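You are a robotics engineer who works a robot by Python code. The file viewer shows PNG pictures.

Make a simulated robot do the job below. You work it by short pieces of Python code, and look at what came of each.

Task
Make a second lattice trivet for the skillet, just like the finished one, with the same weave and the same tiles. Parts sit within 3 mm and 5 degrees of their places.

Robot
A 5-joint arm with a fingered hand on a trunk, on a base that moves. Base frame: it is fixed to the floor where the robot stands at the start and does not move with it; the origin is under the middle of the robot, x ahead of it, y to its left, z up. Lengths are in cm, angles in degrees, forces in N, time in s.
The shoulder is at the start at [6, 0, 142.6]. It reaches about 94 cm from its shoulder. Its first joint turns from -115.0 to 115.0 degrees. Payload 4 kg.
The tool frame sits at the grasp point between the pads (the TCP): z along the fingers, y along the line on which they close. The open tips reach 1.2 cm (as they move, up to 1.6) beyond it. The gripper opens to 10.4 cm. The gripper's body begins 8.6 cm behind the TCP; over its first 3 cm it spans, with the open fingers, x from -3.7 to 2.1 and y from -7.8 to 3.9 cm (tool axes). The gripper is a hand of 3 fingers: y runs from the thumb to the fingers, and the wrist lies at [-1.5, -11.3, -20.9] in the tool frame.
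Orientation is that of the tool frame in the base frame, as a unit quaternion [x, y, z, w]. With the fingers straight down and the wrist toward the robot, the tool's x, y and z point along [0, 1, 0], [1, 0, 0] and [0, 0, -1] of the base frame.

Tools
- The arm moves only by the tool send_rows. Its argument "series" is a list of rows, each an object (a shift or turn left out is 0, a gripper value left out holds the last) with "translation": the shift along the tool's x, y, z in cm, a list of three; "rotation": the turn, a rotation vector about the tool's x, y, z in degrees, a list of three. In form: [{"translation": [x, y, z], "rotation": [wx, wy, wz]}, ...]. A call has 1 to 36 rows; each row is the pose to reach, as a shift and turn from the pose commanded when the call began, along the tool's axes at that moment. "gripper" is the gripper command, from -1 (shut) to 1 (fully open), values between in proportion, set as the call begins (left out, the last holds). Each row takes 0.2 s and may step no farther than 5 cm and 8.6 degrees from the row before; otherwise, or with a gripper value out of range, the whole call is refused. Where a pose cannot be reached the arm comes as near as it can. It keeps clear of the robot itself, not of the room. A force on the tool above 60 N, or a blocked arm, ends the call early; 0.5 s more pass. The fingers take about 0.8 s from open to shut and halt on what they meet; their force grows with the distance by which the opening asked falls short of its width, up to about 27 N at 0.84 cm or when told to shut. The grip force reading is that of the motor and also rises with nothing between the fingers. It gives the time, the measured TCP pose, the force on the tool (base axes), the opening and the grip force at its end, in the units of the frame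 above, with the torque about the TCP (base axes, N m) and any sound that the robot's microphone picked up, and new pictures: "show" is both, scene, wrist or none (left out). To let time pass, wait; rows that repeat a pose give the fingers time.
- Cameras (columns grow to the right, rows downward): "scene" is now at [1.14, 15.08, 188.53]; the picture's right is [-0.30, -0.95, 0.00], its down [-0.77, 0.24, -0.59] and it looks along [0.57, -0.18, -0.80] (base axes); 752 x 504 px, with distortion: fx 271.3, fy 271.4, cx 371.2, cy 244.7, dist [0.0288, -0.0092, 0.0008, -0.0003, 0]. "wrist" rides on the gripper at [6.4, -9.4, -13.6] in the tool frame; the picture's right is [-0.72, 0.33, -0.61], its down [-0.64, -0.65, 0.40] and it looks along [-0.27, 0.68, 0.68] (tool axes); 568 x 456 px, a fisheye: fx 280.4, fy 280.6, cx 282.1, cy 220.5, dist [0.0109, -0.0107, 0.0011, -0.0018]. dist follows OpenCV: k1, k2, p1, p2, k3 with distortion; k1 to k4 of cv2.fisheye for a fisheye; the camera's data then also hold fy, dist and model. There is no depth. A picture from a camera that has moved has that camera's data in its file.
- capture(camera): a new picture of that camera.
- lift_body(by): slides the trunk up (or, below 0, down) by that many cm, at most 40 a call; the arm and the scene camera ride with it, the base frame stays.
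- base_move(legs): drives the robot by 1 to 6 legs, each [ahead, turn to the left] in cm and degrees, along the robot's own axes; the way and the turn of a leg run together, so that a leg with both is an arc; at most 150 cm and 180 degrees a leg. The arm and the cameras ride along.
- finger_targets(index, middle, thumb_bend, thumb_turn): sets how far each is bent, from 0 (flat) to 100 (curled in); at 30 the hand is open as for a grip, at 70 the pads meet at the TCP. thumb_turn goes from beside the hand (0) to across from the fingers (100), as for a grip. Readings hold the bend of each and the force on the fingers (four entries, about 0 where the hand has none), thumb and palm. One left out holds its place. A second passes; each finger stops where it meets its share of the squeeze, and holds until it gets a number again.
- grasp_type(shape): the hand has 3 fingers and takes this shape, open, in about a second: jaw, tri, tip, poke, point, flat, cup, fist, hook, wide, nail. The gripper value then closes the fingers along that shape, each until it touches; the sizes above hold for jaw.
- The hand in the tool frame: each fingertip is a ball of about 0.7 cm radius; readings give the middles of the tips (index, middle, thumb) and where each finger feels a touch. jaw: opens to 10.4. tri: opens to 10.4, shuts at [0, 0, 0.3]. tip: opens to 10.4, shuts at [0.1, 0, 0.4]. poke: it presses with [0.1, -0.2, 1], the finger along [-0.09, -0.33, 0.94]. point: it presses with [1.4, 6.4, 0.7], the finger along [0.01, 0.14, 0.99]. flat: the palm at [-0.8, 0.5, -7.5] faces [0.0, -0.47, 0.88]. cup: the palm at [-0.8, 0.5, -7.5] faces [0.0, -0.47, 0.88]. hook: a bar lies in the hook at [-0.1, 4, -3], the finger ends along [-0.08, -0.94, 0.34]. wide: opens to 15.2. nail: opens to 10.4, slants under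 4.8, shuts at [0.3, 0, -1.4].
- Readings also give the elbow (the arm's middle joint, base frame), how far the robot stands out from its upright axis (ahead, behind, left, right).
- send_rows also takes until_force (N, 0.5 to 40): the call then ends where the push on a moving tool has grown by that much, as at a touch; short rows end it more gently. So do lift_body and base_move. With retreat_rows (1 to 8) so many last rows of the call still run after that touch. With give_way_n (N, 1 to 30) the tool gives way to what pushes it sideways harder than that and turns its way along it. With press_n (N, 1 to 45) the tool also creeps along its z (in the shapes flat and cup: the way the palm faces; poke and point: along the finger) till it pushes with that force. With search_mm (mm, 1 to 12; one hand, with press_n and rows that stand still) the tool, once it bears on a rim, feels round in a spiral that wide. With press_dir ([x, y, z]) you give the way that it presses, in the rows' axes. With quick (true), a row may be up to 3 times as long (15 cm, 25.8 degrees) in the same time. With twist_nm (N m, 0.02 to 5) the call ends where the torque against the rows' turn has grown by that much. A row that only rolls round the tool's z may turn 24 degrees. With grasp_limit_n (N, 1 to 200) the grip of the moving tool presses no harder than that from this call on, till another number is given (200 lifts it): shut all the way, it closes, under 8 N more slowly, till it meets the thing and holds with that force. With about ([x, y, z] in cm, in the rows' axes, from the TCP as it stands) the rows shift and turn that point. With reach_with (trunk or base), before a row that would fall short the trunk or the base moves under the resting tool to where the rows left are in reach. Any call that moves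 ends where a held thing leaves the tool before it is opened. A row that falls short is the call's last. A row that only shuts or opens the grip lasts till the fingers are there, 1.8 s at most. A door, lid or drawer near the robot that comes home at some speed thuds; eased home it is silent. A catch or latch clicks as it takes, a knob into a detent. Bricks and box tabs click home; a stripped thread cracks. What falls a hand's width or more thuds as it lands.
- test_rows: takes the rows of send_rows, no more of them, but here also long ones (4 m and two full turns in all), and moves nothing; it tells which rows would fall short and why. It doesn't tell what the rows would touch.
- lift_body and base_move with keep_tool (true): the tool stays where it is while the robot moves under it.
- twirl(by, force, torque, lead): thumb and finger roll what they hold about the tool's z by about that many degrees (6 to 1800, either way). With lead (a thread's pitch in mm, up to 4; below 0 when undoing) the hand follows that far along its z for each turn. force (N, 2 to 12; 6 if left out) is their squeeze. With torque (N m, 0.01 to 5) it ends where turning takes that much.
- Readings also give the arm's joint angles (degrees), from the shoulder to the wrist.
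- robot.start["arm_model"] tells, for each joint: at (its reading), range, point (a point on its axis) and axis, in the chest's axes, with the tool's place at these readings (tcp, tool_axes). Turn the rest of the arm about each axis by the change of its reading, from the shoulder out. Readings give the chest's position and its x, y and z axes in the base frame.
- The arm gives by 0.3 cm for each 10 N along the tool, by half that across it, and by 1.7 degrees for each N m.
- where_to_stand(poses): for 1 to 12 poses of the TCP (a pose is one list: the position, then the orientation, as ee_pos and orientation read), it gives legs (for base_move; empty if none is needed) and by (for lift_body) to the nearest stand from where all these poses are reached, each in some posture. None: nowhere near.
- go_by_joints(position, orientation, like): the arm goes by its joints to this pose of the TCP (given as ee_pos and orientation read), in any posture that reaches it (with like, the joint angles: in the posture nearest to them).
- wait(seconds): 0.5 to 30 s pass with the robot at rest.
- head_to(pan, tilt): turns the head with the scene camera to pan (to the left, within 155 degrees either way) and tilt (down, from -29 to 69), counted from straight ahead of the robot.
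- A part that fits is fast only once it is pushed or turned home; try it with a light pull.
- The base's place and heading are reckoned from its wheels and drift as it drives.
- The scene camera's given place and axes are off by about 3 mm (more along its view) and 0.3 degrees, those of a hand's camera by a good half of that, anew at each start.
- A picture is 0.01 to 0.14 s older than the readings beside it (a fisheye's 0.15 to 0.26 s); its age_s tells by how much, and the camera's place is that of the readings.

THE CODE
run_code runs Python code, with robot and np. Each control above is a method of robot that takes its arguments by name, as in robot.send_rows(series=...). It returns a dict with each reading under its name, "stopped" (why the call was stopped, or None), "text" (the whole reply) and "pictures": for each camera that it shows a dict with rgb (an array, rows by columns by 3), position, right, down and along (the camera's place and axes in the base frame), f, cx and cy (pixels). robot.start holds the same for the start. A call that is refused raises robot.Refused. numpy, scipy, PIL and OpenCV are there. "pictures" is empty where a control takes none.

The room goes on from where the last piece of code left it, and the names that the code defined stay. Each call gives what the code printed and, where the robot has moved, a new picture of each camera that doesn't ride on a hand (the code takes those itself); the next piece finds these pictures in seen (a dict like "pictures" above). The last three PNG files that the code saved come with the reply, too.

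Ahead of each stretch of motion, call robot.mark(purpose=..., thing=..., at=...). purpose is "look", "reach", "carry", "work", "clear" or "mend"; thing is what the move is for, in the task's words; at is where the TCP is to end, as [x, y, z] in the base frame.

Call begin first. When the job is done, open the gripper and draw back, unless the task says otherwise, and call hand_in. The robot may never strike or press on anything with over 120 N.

Request:
begin()

```text
The code runs in /workdir/runs/start0.
t: 0.0
ee_pos: [27.91, 17.97, 95.54]
orientation: [0.452, 0.857, 0.227, 0.096]
ft_force: [-0.6, 0.0, -0.7]
ft_torque: [0.0, -0.02, -0.02]
grip_width: 10.36
grasp_force: 0.2
shape: jaw
bend: [30.0, 30.0, 30.0, 97.0]
finger forces: [0.1, 0.0, 0.0, 0.0, 0.1, 0.2]
fingertips: [[0.68, 5.79, 0.3], [-1.13, 5.97, 0.36], [-0.01, -5.91, 0.16]]
joint angles: [-36.0, 97.8, 0.0, 132.0, 0.0, -115.2, 2.5]
elbow: [32.76, 19.53, 134.24]
trunk travel left (down, up): [-93.9, 5.1]
robot x, y, heading: [-0.06, -0.18, -0.0]
stands out: [41.2, 28.6, 32.6, 32.6]
chest position: [0.06, 0.03, 142.57]
chest axes: [[1.0, 0.0, 0.0], [0.0, 1.0, -0.0002], [0.0, 0.0002, 1.0]]
head pan, tilt: [-17.4, 53.5]
at 0 s; pictures: scene
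```

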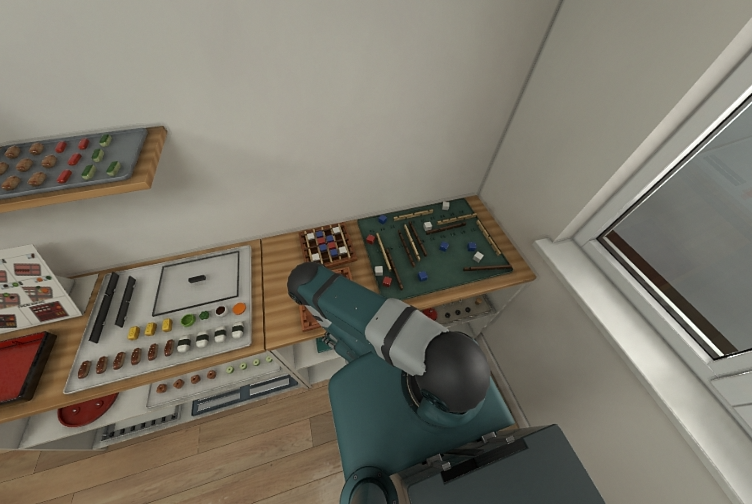

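```python
import json
from PIL import Image
s=robot.start
for k,v in s.items():
    if k!='pictures': print(k, v)
for k,p in s['pictures'].items():
    print(k,{a:b for a,b in p.items() if a!='rgb'})
r=robot.capture(camera='scene')
p=r['pictures']['scene']
im=Image.fromarray(p['rgb'])
im.crop((280,180,540,340)).resize((1560,960),Image.LANCZOS).save('a.png')
r=robot.capture(camera='wrist')
p=r['pictures']['wrist']
print({a:b for a,b in p.items() if a!='rgb'})
Image.fromarray(p['rgb']).resize((1136,912),Image.LANCZOS).save('b.png')
```

```text
stopped None
text t: 0.0
ee_pos: [27.91, 17.97, 95.54]
orientation: [0.452, 0.857, 0.227, 0.096]
ft_force: [-0.6, 0.0, -0.7]
ft_torque: [0.0, -0.02, -0.02]
grip_width: 10.36
grasp_force: 0.2
shape: jaw
bend: [30.0, 30.0, 30.0, 97.0]
finger forces: [0.1, 0.0, 0.0, 0.0, 0.1, 0.2]
fingertips: [[0.68, 5.79, 0.3], [-1.13, 5.97, 0.36], [-0.01, -5.91, 0.16]]
joint angles: [-36.0, 97.8, 0.0, 132.0, 0.0, -115.2, 2.5]
elbow: [32.76, 19.53, 134.24]
trunk travel left (down, up): [-93.9, 5.1]
robot x, y, heading: [-0.06, -0.18, -0.0]
stands out: [41.2, 28.6, 32.6, 32.6]
chest position: [0.06, 0.03, 142.57]
chest axes: [[1.0, 0.0, 0.0], [0.0, 1.0, -0.0002], [0.0, 0.0002, 1.0]]
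head pan, tilt: [-17.4, 53.5]
t 0.0
ee_pos [27.91, 17.97, 95.54]
orientation [0.452, 0.857, 0.227, 0.096]
ft_force [-0.6, 0.0, -0.7]
ft_torque [0.0, -0.02, -0.02]
grip_width 10.36
grasp_force 0.2
shape jaw
bend [30.0, 30.0, 30.0, 97.0]
finger forces [0.1, 0.0, 0.0, 0.0, 0.1, 0.2]
fingertips [[0.68, 5.79, 0.3], [-1.13, 5.97, 0.36], [-0.01, -5.91, 0.16]]
joint angles [-36.0, 97.8, 0.0, 132.0, 0.0, -115.2, 2.5]
elbow [32.76, 19.53, 134.24]
trunk travel left (down, up) [-93.9, 5.1]
robot x, y, heading [-0.06, -0.18, -0.0]
stands out [41.2, 28.6, 32.6, 32.6]
chest position [0.06, 0.03, 142.57]
chest axes [[1.0, 0.0, 0.0], [0.0, 1.0, -0.0002], [0.0, 0.0002, 1.0]]
head pan, tilt [-17.4, 53.5]
arm_model {'at': [-35.95, 97.8, 0.0, 131.95, 0.0, -115.17, 2.52], 'range': [[-112.0, 112.0], [-18.0, 155.0], [0.0, 0.0], [2.0, 147.0], [0.0, 0.0], [-115.0, 115.0], [-172.0, 172.0]], 'point': [[6.0, -0.02, -9.99], [6.0, -0.02, 0.01], [14.16, 5.9, -1.37], [32.81, 19.42, -8.3], [27.75, 15.76, -18.48], [12.85, 4.95, -34.07], [18.0, 8.69, -36.98]], 'axis': [[0.0, 0.0002, -1.0], [-0.5871, 0.8095, 0.0001], [0.0, 0.0, 0.0], [-0.5871, 0.8095, 0.0001], [0.0, 0.0, 0.0], [-0.5871, 0.8095, 0.0001], [0.7362, 0.534, -0.4159]], 'slides': [False, False, False, False, False, False, False], 'tcp': [28.04, 18.03, -47.0], 'tool_axes': [[-0.5717, 0.8195, 0.0401], [0.7323, 0.4877, 0.4753], [0.3699, 0.3011, -0.8789]]}
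scene {'position': array([  1.14,  15.08, 188.53]), 'right': array([-2.988e-01, -9.543e-01,  1.000e-04]), 'down': array([-0.7673,  0.2401, -0.5947]), 'along': array([ 0.5675, -0.1778, -0.804 ]), 'f': 271.3, 'cx': 371.2, 'cy': 244.7, 'fy': 271.4, 'dist': array([ 0.0288, -0.0092,  0.0008, -0.0003,  0.    ]), 'model': 'radial', 'age_s': 0.13}
wrist {'position': array([ 12.55,  14.59, 103.28]), 'right': array([ 0.4238, -0.6148,  0.6652]), 'down': array([ 0.0383, -0.7216, -0.6912]), 'along': array([ 0.905 ,  0.3184, -0.2822]), 'f': 280.4, 'cx': 282.1, 'cy': 220.5, 'fy': 280.6, 'dist': array([ 0.0109, -0.0107,  0.0011, -0.0018]), 'model': 'fisheye', 'age_s': 0.213}
{'position': array([ 12.55,  14.59, 103.28]), 'right': array([ 0.4238, -0.6148,  0.6652]), 'down': array([ 0.0383, -0.7216, -0.6912]), 'along': array([ 0.905 ,  0.3184, -0.2822]), 'f': 280.4, 'cx': 282.1, 'cy': 220.5, 'fy': 280.6, 'dist': array([ 0.0109, -0.0107,  0.0011, -0.0018]), 'model': 'fisheye', 'age_s': 0.213}
at 0 s; pictures: a.png, b.png
```

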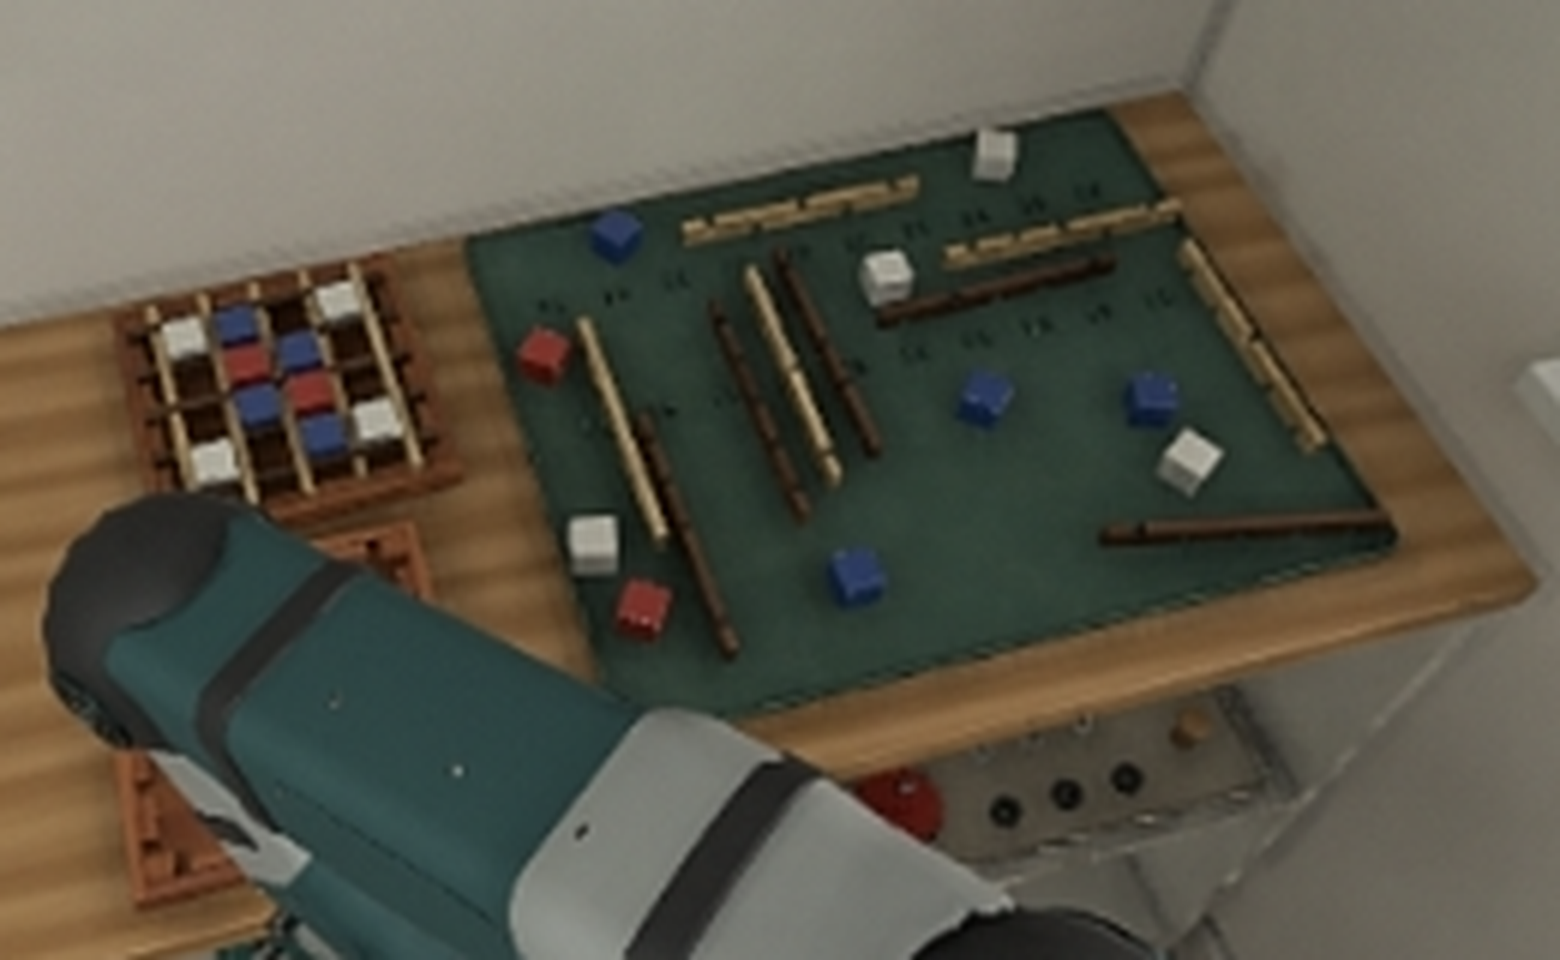

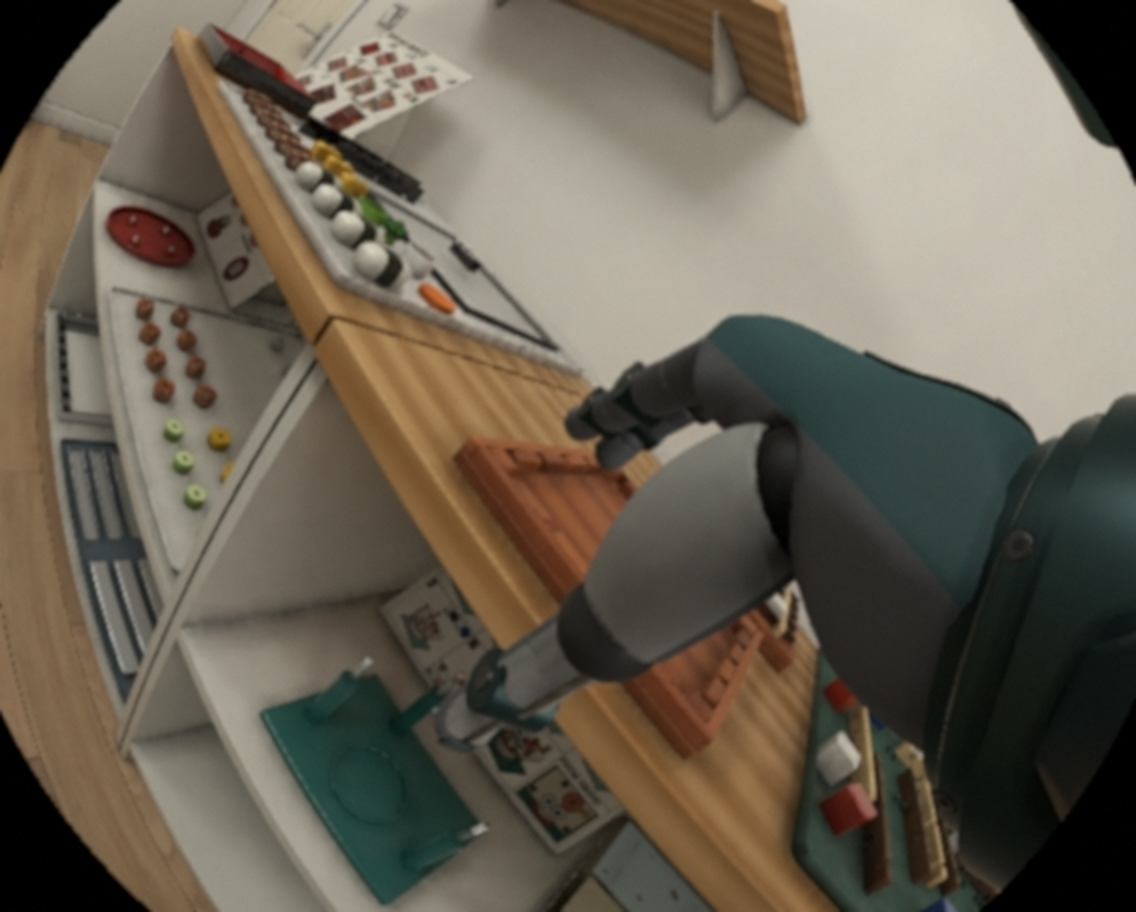

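```python
import cv2, os
from scipy.spatial.transform import Rotation as Rot
from scipy.optimize import least_squares
print(os.getcwd(), os.listdir('.'))
np.set_printoptions(precision=2,suppress=True,linewidth=160)
def camR(p):
    R=np.array([p['right'],p['down'],p['along']],float).T
    u,_,vt=np.linalg.svd(R); return u@vt
def Kmat(p): return np.array([[p['f'],0,p['cx']],[0,p['fy'],p['cy']],[0,0,1.]])
def rays(p,uv):
    uv=np.array(uv,float).reshape(-1,1,2)
    if p['model']=='fisheye':
        x=(uv[:,0,0]-p['cx'])/p['f']; y=(uv[:,0,1]-p['cy'])/p['fy']; td=np.hypot(x,y)+1e-12; t=td.copy(); k=p['dist']
        for _ in range(20): t=td/(1+k[0]*t**2+k[1]*t**4+k[2]*t**6+k[3]*t**8)
        d=np.c_[np.sin(t)*x/td,np.sin(t)*y/td,np.cos(t)]
    else:
        n=cv2.undistortPointsIter(uv,Kmat(p),np.array(p['dist']),None,None,(3,50,1e-9))[:,0]
        d=np.c_[n,np.ones(len(n))]; d/=np.linalg.norm(d,axis=1)[:,None]
    return d@camR(p).T
def proj(p,X):
    X=np.array(X,float).reshape(-1,3); c=(X-p['position'])@camR(p); k=p['dist']
    if p['model']=='fisheye':
        r=np.hypot(c[:,0],c[:,1])+1e-12; t=np.arctan2(r,c[:,2]); td=t*(1+k[0]*t**2+k[1]*t**4+k[2]*t**6+k[3]*t**8)
        return np.c_[p['f']*td*c[:,0]/r+p['cx'],p['fy']*td*c[:,1]/r+p['cy']]
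    x=c[:,0]/c[:,2]; y=c[:,1]/c[:,2]; r2=x*x+y*y; g=1+k[0]*r2+k[1]*r2**2+k[4]*r2**3
    return np.c_[p['f']*(x*g+2*k[2]*x*y+k[3]*(r2+2*x*x))+p['cx'],p['fy']*(y*g+k[2]*(r2+2*y*y)+2*k[3]*x*y)+p['cy']]
def onz(p,uv,z):
    d=rays(p,uv); o=np.array(p['position']); return o+d*((z-o[2])/d[:,2])[:,None]
def tri(obs):
    A=np.zeros((3,3)); b=np.zeros(3)
    for p,uv in obs:
        d=rays(p,uv)[0]; M=np.eye(3)-np.outer(d,d); A+=M; b+=M@p['position']
    X=np.linalg.solve(A,b); return X,[float(np.linalg.norm(proj(p,X)[0]-uv)) for p,uv in obs]
def avgcap(cam,n=6):
    ps=[robot.capture(camera=cam)['pictures'][cam] for _ in range(n)]
    p=dict(ps[-1]); p['rgb']=np.mean([q['rgb'].astype(float) for q in ps],0).round().astype(np.uint8); return p
S0=robot.start['pictures']['scene']; W0=robot.start['pictures']['wrist']
f=lambda x,y:(280+x/6-0.42,180+y/6-0.42)
g=lambda x,y:(x/2-.25,y/2-.25)
print('red',tri([(S0,f(643,603)),(W0,g(848,803))]))
print('white',tri([(S0,f(593,538)),(W0,g(842,752))]))
print('frame fl',tri([(S0,f(140,895)),(W0,g(468,440))]))
print('table joint',tri([(S0,(265,345)),(W0,g(332,318))]))
```

```text
/workdir/runs/start0 ['now.json', '.link', '.new', 'a.png', '.mark', '.shown', 'printed.txt', 'pics', 'b.png']
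red (array([51.64, -7.53, 89.65]), [0.13444209421895742, 0.33123649415587875])
white (array([57.27, -5.84, 90.21]), [0.3128132120419373, 0.7321626902360813])
frame fl (array([41.6 , 29.02, 89.57]), [1.3431237427301488, 3.6270180732701003])
table joint (array([40.25, 43.35, 87.46]), [2.6797699808711513, 5.568477448151672])
at 0 s; pictures: none, as the robot has not moved
```

```python
from PIL import ImageDraw
def ortho(p,x0,x1,y0,y1,z,s=20,grid=5,name=None,gain=1.0):
    # picture: up = +x, right = -y
    W=int((y1-y0)*s); H=int((x1-x0)*s)
    yy=y1-(np.arange(W)+.5)/s; xx=x1-(np.arange(H)+.5)/s
    Y,X=np.meshgrid(yy,xx); P=np.c_[X.ravel(),Y.ravel(),np.full(X.size,z)]
    uv=proj(p,P).astype(np.float32).reshape(H,W,2)
    o=cv2.remap(p['rgb'],uv[...,0],uv[...,1],cv2.INTER_CUBIC)
    o=np.clip(o.astype(float)*gain,0,255).astype(np.uint8)
    im=Image.fromarray(o)
    if grid:
        d=ImageDraw.Draw(im)
        for x in np.arange(np.ceil(x0/grid)*grid,x1,grid):
            d.line([(0,(x1-x)*s),(12,(x1-x)*s)],fill=(255,255,0)); d.text((14,(x1-x)*s-5),'%g'%x,fill=(255,255,0))
            for y in np.arange(np.ceil(y0/grid)*grid,y1,grid):
                u,v=(y1-y)*s,(x1-x)*s; d.line([(u-2,v),(u+2,v)],fill=(0,255,255)); d.line([(u,v-2),(u,v+2)],fill=(0,255,255))
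        for y in np.arange(np.ceil(y0/grid)*grid,y1,grid):
            d.line([((y1-y)*s,0),((y1-y)*s,12)],fill=(255,255,0)); d.text(((y1-y)*s-6,14),'%g'%y,fill=(255,255,0))
    if name: im.save(name)
    return im
S0=avgcap('scene',10)
ortho(S0,35,95,-80,45,89,s=13,name='a.png',gain=1.3)
ortho(S0,-60,100,-120,100,0,s=5,grid=20,name='b.png')
```

```text
at 0 s; pictures: a.png, b.png
```

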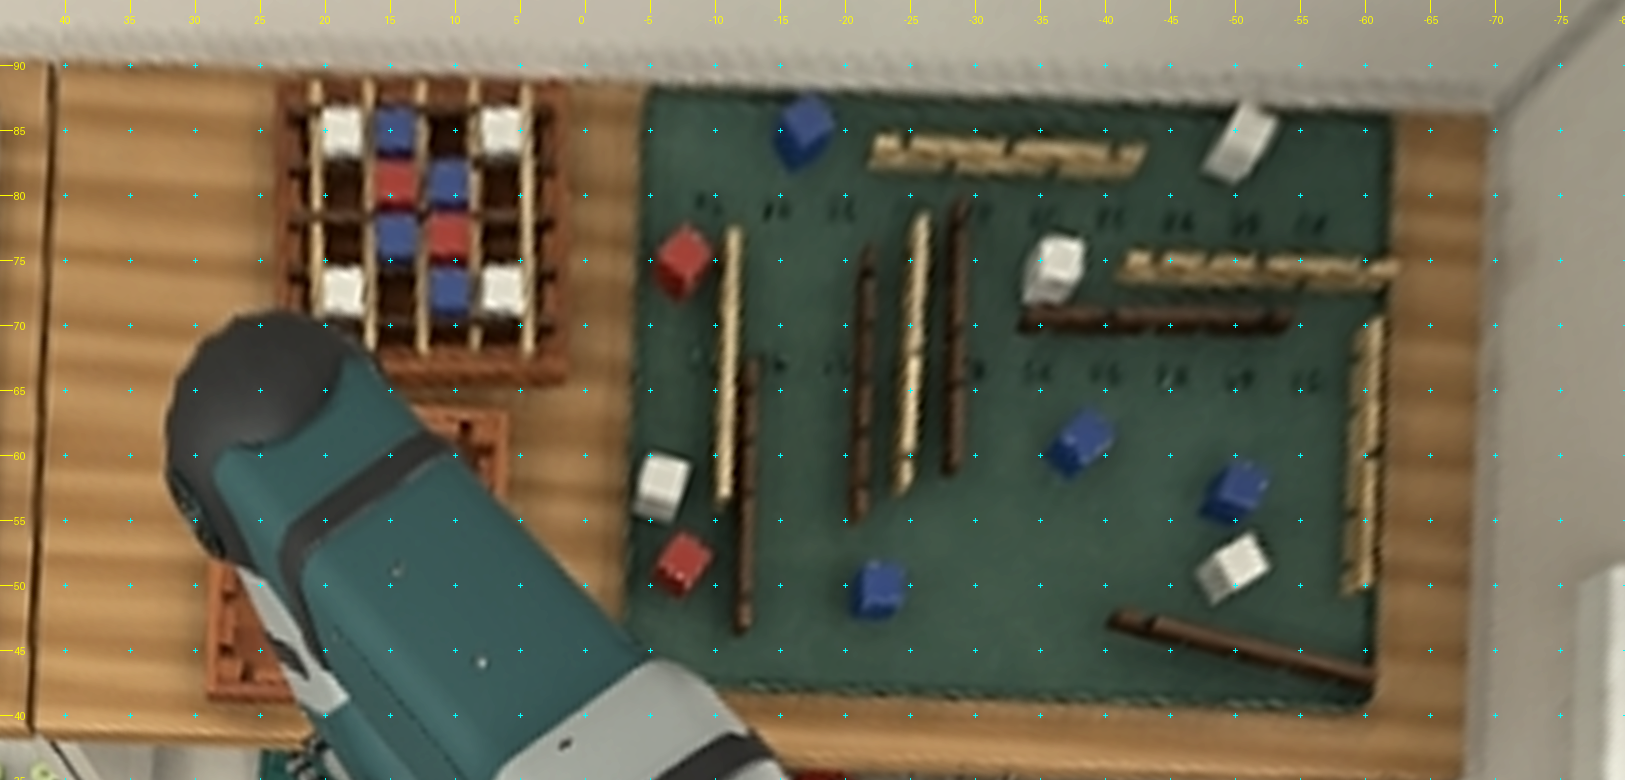

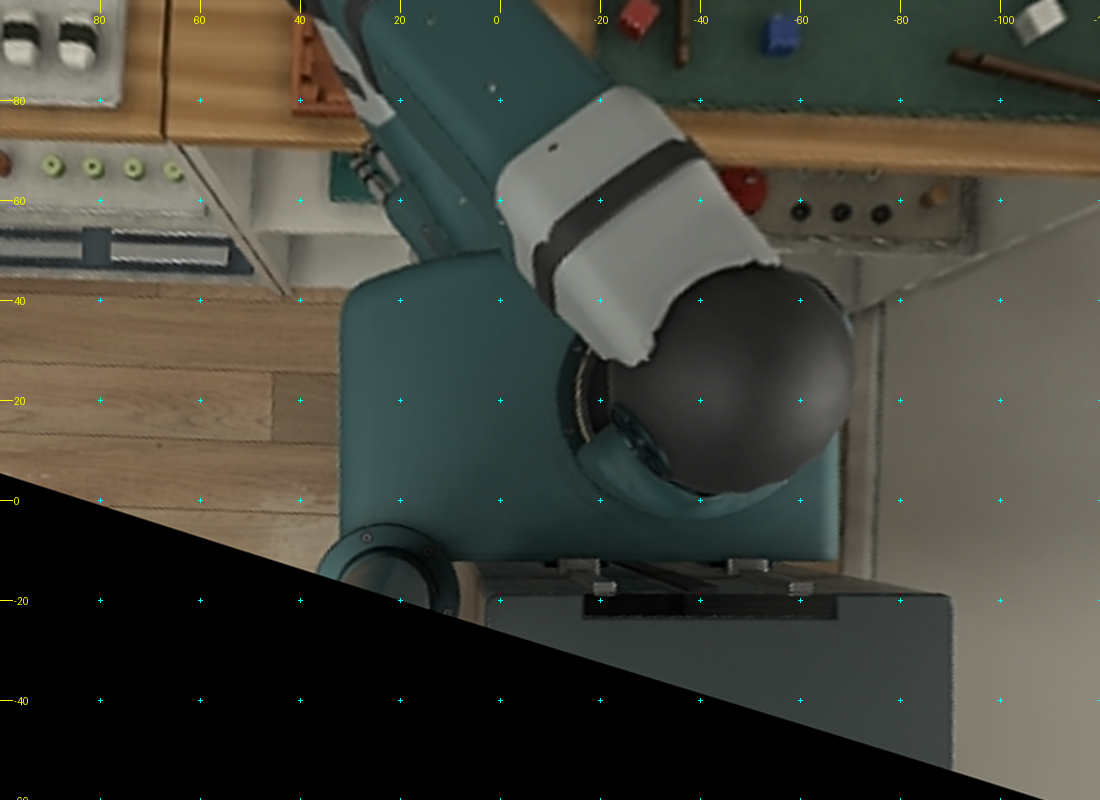

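```python
AM=robot.start['arm_model']
at=np.array(AM['at']); PT=np.array(AM['point']); AX=np.array(AM['axis']); TCP0=np.array(AM['tcp']); RT0=np.array(AM['tool_axes']).T
u,_,vt=np.linalg.svd(RT0); RT0=u@vt
JI=[0,1,3,5,6]
def fk(q):
    R=np.eye(3); t=np.zeros(3)
    for j in JI:
        a=AX[j]/np.linalg.norm(AX[j]); Rj=Rot.from_rotvec(a*np.radians(q[j]-at[j])).as_matrix()
        tj=PT[j]-Rj@PT[j]; t=R@tj+t; R=R@Rj
    return R@TCP0+t, R@RT0
a_t=RT0.T@AX[6]; a_t/=np.linalg.norm(a_t); print('roll axis in tool',a_t.round(4), np.degrees(np.arctan2(a_t[1],a_t[2])))
print('wrist in tool',RT0.T@(PT[5]-TCP0), RT0.T@(PT[6]-TCP0))
print(np.linalg.norm(PT[3]-PT[1]),np.linalg.norm(PT[5]-PT[3]))
# grip frame G: x = tool x, h = level line thumb->fingers, d = roll axis (down)
xg=np.array([1.,0,0]); xg-=a_t*(xg@a_t); xg/=np.linalg.norm(xg); hg=np.cross(a_t,xg)
TG=np.c_[xg,hg,a_t]; print(TG)
def Rv(yaw):
    c,s=np.cos(np.radians(yaw)),np.sin(np.radians(yaw))
    h=np.array([c,s,0]); d=np.array([0,0,-1.]); return np.c_[np.cross(h,d),h,d]@TG.T
def pose7(p,R): return [float(v) for v in p]+[float(v) for v in Rot.from_matrix(R).as_quat()]
for name,ps in [('far',[pose7([82,-32,89],Rv(0))]),('far180',[pose7([82,-32,89],Rv(180))]),('all',[pose7([82,-32,89],Rv(180)),pose7([74,-52,89],Rv(180)),pose7([60,-60,89],Rv(90)),pose7([52,26,89],Rv(90))]),('toofar',[pose7([88,-10,89],Rv(0))])]:
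    try:
        r=robot.where_to_stand(poses=ps); print(name,r['text'])
    except Exception as e: print(name,e)
print([m for m in dir(robot) if not m.startswith('_')])
```

```text
roll axis in tool [0.  0.6 0.8] 37.00159414861237
wrist in tool [ -1.52 -11.36 -20.92] [ -1.51  -7.14 -15.33]
34.143019784430315 35.663362152214425
[[ 1.   0.   0. ]
 [-0.   0.8  0.6]
 [-0.  -0.6  0.8]]
far legs: None
by: None
far180 legs: None
by: None
all legs: None
by: None
toofar legs: None
by: None
['Refused', 'start']
at 0 s; pictures: scene
```

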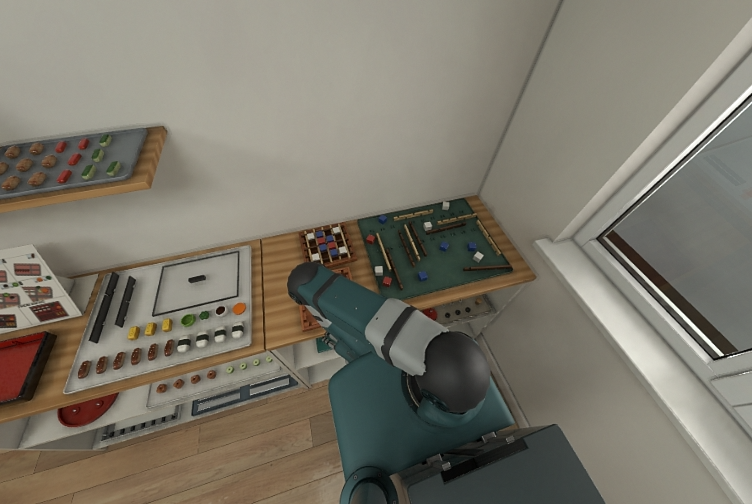

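```python
for yaw in [0,150]:
  for x in [66,70,74,77,80,82]:
    r=robot.where_to_stand(poses=[pose7([x,-32,89],Rv(yaw))]); print(yaw,x,r['text'].replace('\n',' '))
Rdown=np.array([[0,1,0],[1,0,0],[0,0,-1.]]).T
for x in [80,84,88,92,96]:
    r=robot.where_to_stand(poses=[pose7([x,0,89],Rdown)]); print('down',x,r['text'].replace('\n',' '))
```

```text
0 66 legs: [[0.0, -45.0], [10.61, 0.0], [0.0, 45.0]] by: -30.0
0 70 legs: [[0.0, -45.0], [10.61, 0.0], [0.0, 45.0]] by: -30.0
0 74 legs: None by: None
0 77 legs: None by: None
0 80 legs: None by: None
0 82 legs: None by: None
150 66 legs: [[0.0, -45.0], [10.61, 0.0], [0.0, 45.0]] by: -20.0
150 70 legs: [[0.0, -45.0], [10.61, 0.0], [0.0, 45.0]] by: -30.0
150 74 legs: [[0.0, -45.0], [10.61, 0.0], [0.0, 45.0]] by: -30.0
150 77 legs: [[0.0, -45.0], [10.61, 0.0], [0.0, 45.0]] by: -30.0
150 80 legs: None by: None
150 82 legs: None by: None
down 80 legs: [[7.5, 0.0], [0.0, -15.0]] by: -30.0
down 84 legs: [[7.5, 0.0]] by: -30.0
down 88 legs: [[7.5, 0.0]] by: -30.0
down 92 legs: None by: None
down 96 legs: None by: None
at 0 s; pictures: scene
```

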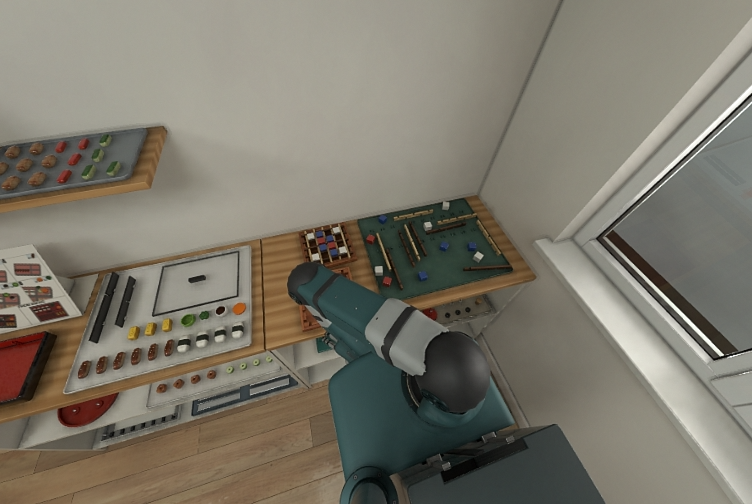

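```python
WR=RT0.T@(PT[5]-TCP0)
ST={'r':robot.start}
def upd(r):
    ST['r']=r; return r
def cur():
    r=ST['r']; return np.array(r['ee_pos'],float),Rot.from_quat(r['orientation']).as_matrix()
def chest():
    r=ST['r']; C=np.array(r['chest axes'],float).T; u,_,vt=np.linalg.svd(C); return np.array(r['chest position'],float),u@vt
def shoulder():
    c,C=chest(); return c+C@PT[1]
def pose5(P,yaw,e=0,pt=(0,0,0),sh=None):
    """tool pose with tool point pt at P; roll axis leaning outward by e in the arm's plane"""
    sh=shoulder() if sh is None else sh
    P=np.array(P,float); pt=np.array(pt,float); az=np.arctan2(P[1]-sh[1],P[0]-sh[0])
    for _ in range(30):
        R=Rot.from_rotvec(-np.radians(e)*np.array([-np.sin(az),np.cos(az),0])).as_matrix()@Rv(yaw)
        w=P+R@(WR-pt); az=0.5*az+0.5*np.arctan2(w[1]-sh[1],w[0]-sh[0])
    return P-R@pt,R
def params(p,R,pt=(0,0,0),sh=None):
    sh=shoulder() if sh is None else sh
    w=p+R@WR; az=np.arctan2(w[1]-sh[1],w[0]-sh[0]); a=R@a_t
    e=np.arctan2(a[0]*np.cos(az)+a[1]*np.sin(az),-a[2])
    R0=Rot.from_rotvec(e*np.array([-np.sin(az),np.cos(az),0])).as_matrix()@R
    h=R0@hg; yaw=np.degrees(np.arctan2(h[1],h[0])); azd=np.degrees(az)
    yaw=azd+(yaw-azd+180)%360-180
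    return p+R@np.array(pt,float),yaw,np.degrees(e),azd,np.linalg.norm(w-sh)
def rows_from(poses,p0,R0):
    return [{'translation':[float(v) for v in R0.T@(p-p0)],'rotation':[float(v) for v in np.degrees(Rot.from_matrix(R0.T@R).as_rotvec())]} for p,R in poses]
def plan(wps,pt=(0,0,0),step=4.0,astep=7.5,smooth=0,start=None):
    """wps: list of (P,yaw,e). straight legs with rounded corners, cut into rows"""
    p0,R0=cur() if start is None else start
    P,yaw,e,_,_=params(p0,R0,pt)
    K=[np.r_[P,yaw,e]]+[np.r_[np.array(w[0],float),w[1],w[2] if len(w)>2 else 0] for w in wps]
    dense=[K[0]]
    pts=[K[0]]
    for i in range(1,len(K)):
        if smooth and i<len(K)-1:
            a,b,c=K[i-1],K[i],K[i+1]
            la=max(np.linalg.norm((b-a)[:3]),1e-6); lc=max(np.linalg.norm((c-b)[:3]),1e-6)
            s0=b+(a-b)*min(.5,smooth/la); s1=b+(c-b)*min(.5,smooth/lc)
            for t in np.linspace(0,1,9): pts.append((1-t)**2*s0+2*t*(1-t)*b+t*t*s1)
        else: pts.append(K[i])
    for a,b in zip(pts[:-1],pts[1:]):
        n=int(max(np.linalg.norm((b-a)[:3])/0.25,np.abs((b-a)[3:]).max()/0.5))+1
        dense+=[a+(b-a)*t for t in np.linspace(0,1,n+1)[1:]]
    sh=shoulder(); D=[pose5(k[:3],k[3],k[4],pt,sh) for k in dense]
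    cost=[0]
    for (pa,Ra),(pb,Rb) in zip(D[:-1],D[1:]):
        cost.append(cost[-1]+max(np.linalg.norm(pb-pa)/step,np.degrees(np.arccos(np.clip((np.trace(Ra.T@Rb)-1)/2,-1,1)))/astep)+1e-9)
    cost=np.array(cost); n=max(1,int(np.ceil(cost[-1]-1e-3))); dense=np.array(dense)
    out=[]
    for c in np.linspace(0,cost[-1],n+1)[1:]:
        k=np.array([np.interp(c,cost,dense[:,j]) for j in range(5)]); out.append(pose5(k[:3],k[3],k[4],pt,sh))
    return out
print(params(*cur()))
ps=plan([([34,16,101],-50,0)])
print(len(ps)); print(robot.test_rows(series=rows_from(ps,*cur()))['text'])
```

```text
(array([27.91, 17.97, 95.54]), np.float64(33.45957433992433), np.float64(65.48005211166716), np.float64(36.01062236729632), np.float64(35.11202269680658))
14
every row is in reach
fingertips at the last pose, as now bent (base frame): [[37.4, 13.0, 97.3], [36.2, 11.9, 97.2], [31.0, 19.8, 104.4]]
at 0 s; pictures: scene
```

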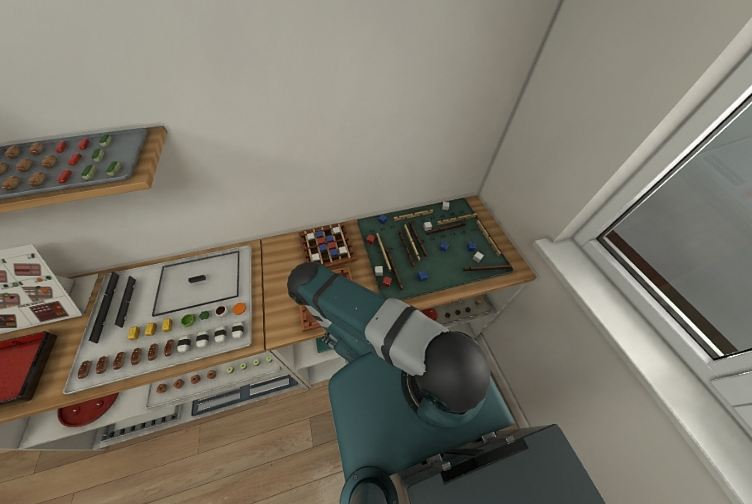

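```python
def send(poses,**kw):
    p0,R0=cur(); rows=rows_from(poses,p0,R0)
    r=upd(robot.send_rows(series=rows,**kw))
    if r['stopped']: print('STOPPED',r['stopped'])
    return r
def show(r=None):
    r=r or ST['r']
    print({k:r[k] for k in ['t','ee_pos','ft_force','bend','finger forces','fingertips','joint angles','stands out'] if k in r}); print('params',params(*cur()))
def big(p,name,s=2.5,box=None,gain=1):
    im=Image.fromarray(np.clip(p['rgb'].astype(float)*gain,0,255).astype(np.uint8))
    if box: im=im.crop(box)
    im=im.resize((int(im.width*s),int(im.height*s)),Image.LANCZOS); im.save(name); return im
robot.mark(purpose='look',thing='empty frame and finished trivet',at=[36,10,102])
r=send(plan([([36,10,102],0,0)])); show()
W1=avgcap('wrist',5); big(W1,'a.png')
S1=avgcap('scene',8); big(S1,'b.png',6,(250,190,480,380))
```

```text
{'t': 2.5, 'ee_pos': [36.29, 10.14, 101.93], 'ft_force': [-0.1, -1.1, -0.6], 'bend': [30.0, 30.0, 30.0, 97.0], 'finger forces': [0.0, 0.1, 0.1, 0.0, 0.0, 0.0], 'fingertips': [[0.68, 5.79, 0.3], [-1.13, 5.97, 0.36], [-0.01, -5.91, 0.16]], 'joint angles': [-14.2, 51.8, 0.0, 124.7, 0.0, 3.5, 14.2], 'stands out': [45.0, 28.6, 32.6, 32.6]}
params (array([ 36.29,  10.14, 101.93]), np.float64(-0.05115040049167874), np.float64(-0.046705794108683675), np.float64(14.396841275536199), np.float64(38.81530337005425))
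at 2 s; pictures: scene, a.png, b.png
```

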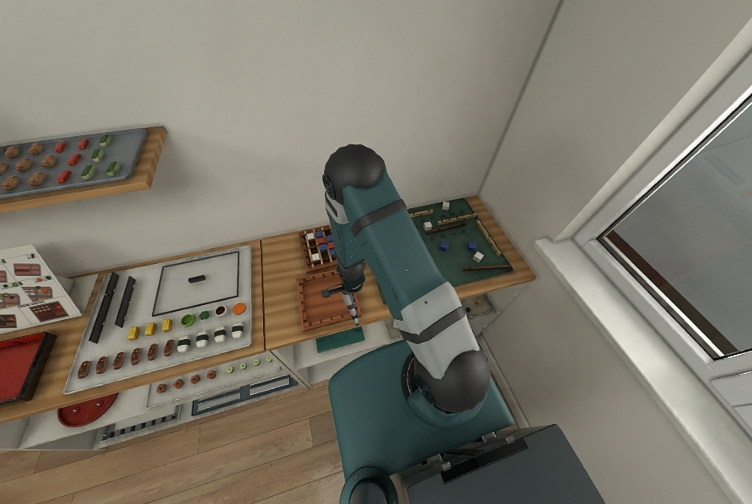

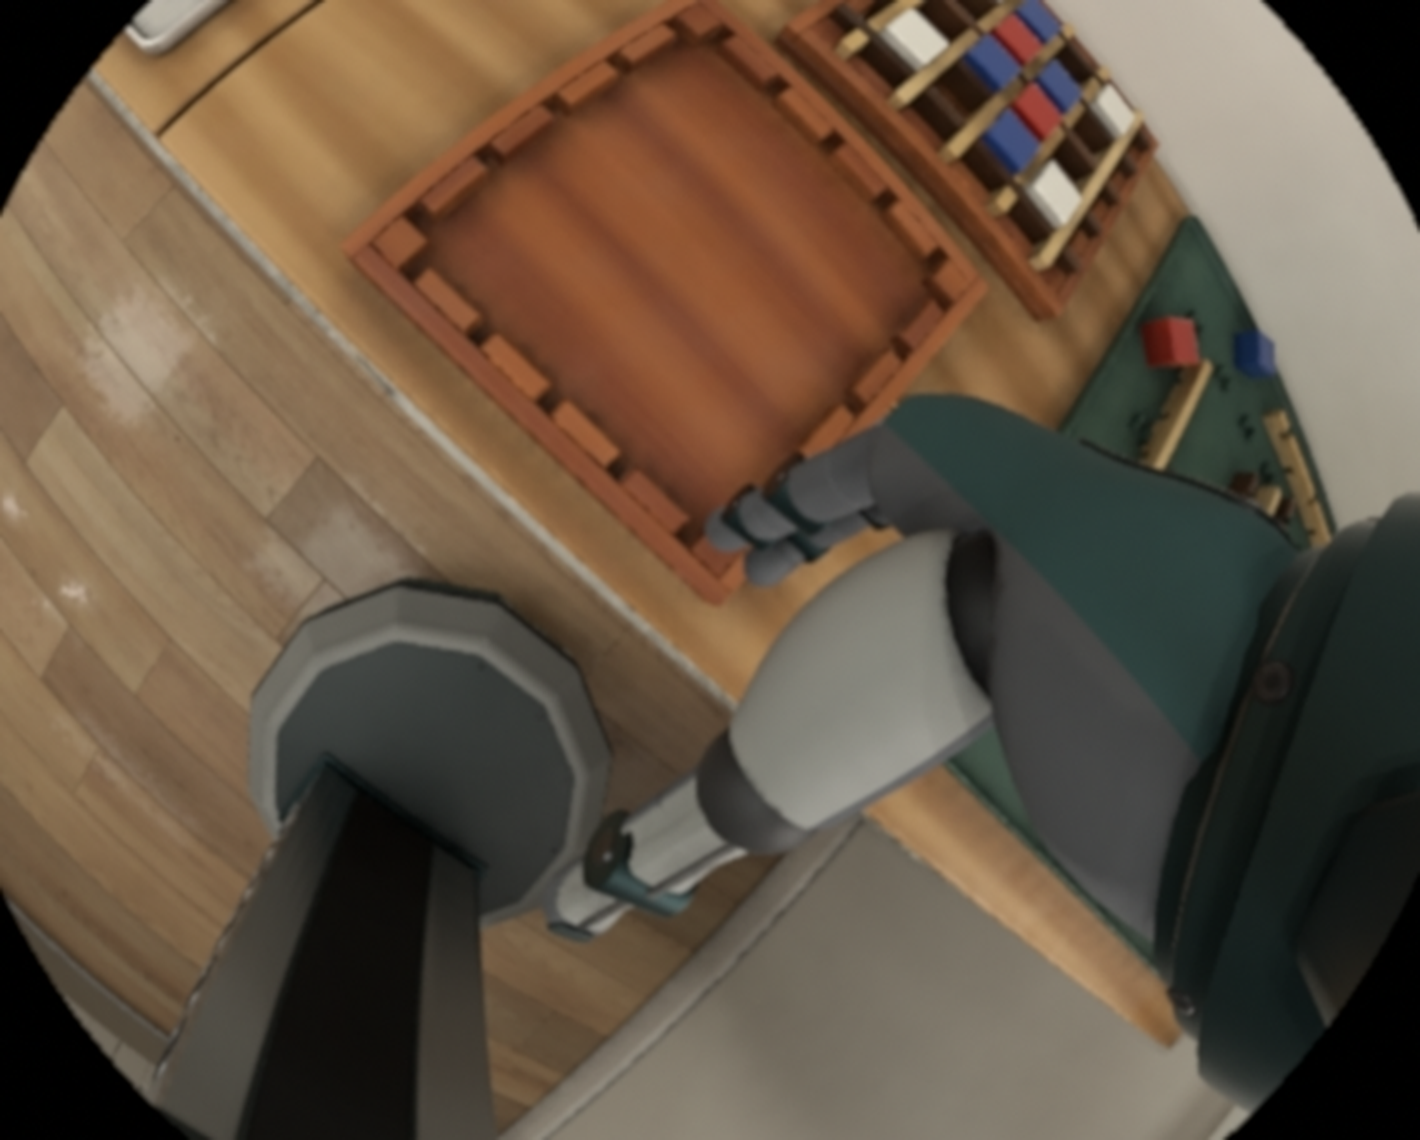

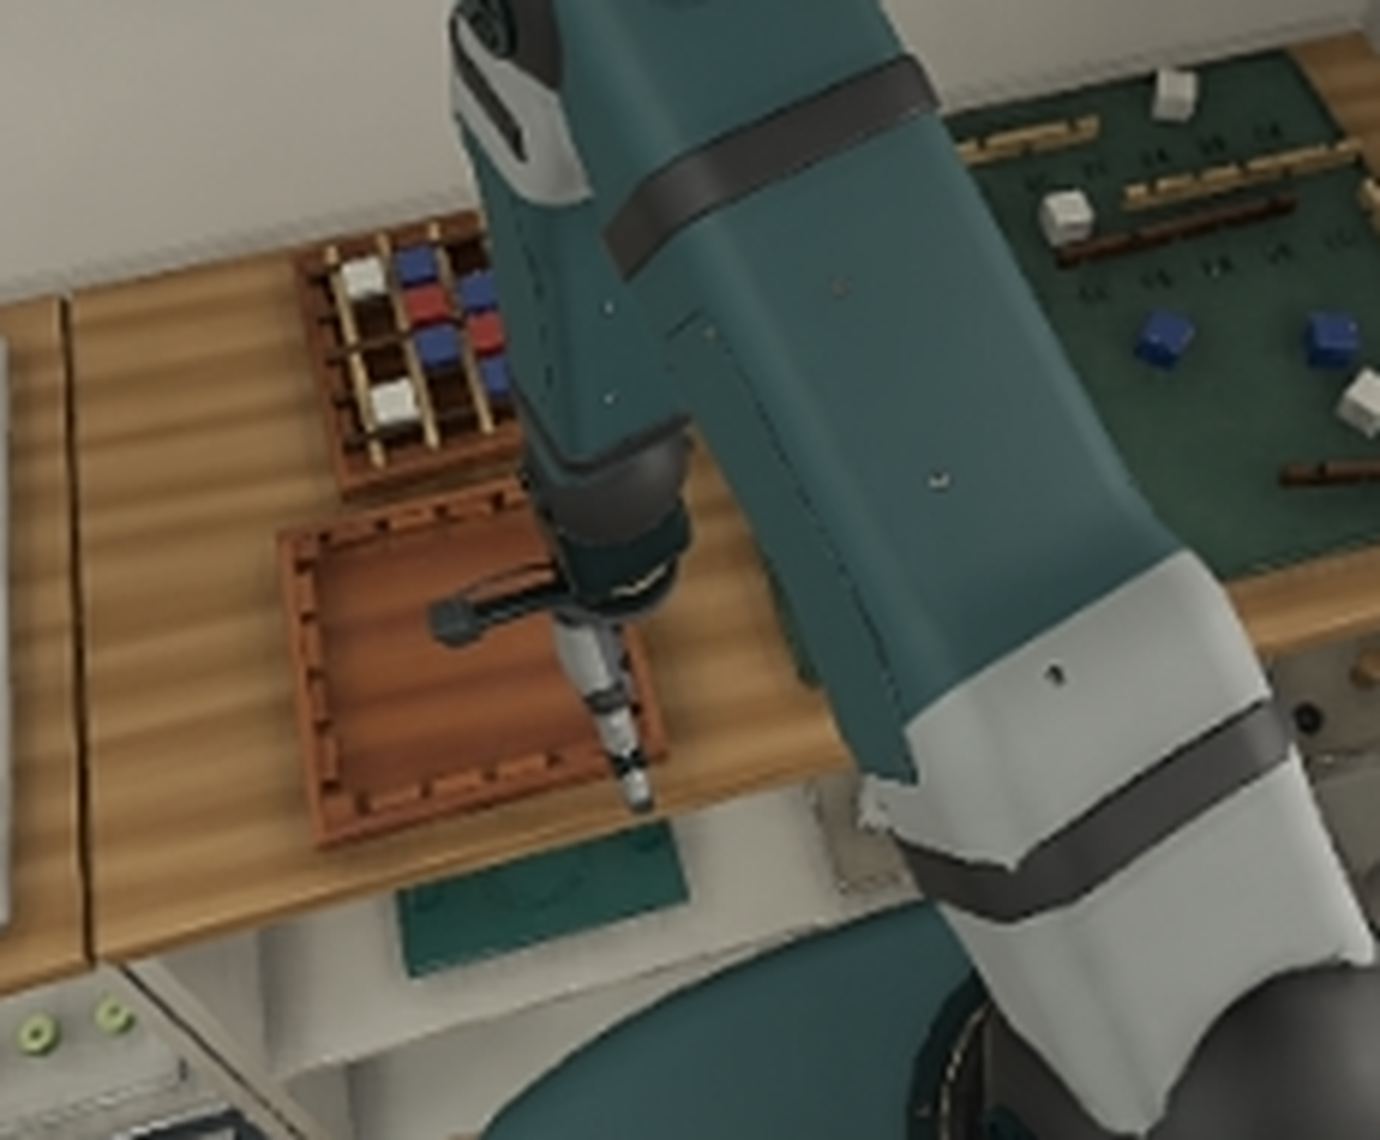

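```python
robot.mark(purpose='look',thing='finished trivet',at=[67,2,99])
r=send(plan([([67,2,99],-10,3)])); show()
W2=avgcap('wrist',6); big(W2,'a.png')
ortho(W2,62,92,-3,28,89.5,s=45,grid=2,name='b.png',gain=1.3)
ortho(W1,-40,60,-80,60,25,s=8,grid=10,name='c.png',gain=1.3)
```

```text
{'t': 4.6, 'ee_pos': [66.77, 1.55, 99.36], 'ft_force': [0.7, 0.0, -0.7], 'bend': [30.0, 30.0, 30.0, 97.0], 'finger forces': [0.0, 0.0, 0.1, 0.0, 0.0, 0.0], 'fingertips': [[0.68, 5.79, 0.3], [-1.13, 5.97, 0.36], [-0.01, -5.91, 0.16]], 'joint angles': [0.5, 81.1, 0.0, 51.2, 0.0, 45.0, 9.5], 'stands out': [75.3, 28.6, 32.6, 32.6]}
params (array([66.77,  1.55, 99.36]), np.float64(-9.984340860916745), np.float64(2.724878210008346), np.float64(-0.460737053350791), np.float64(65.7380396572753))
at 5 s; pictures: scene, a.png, b.png, c.png
```

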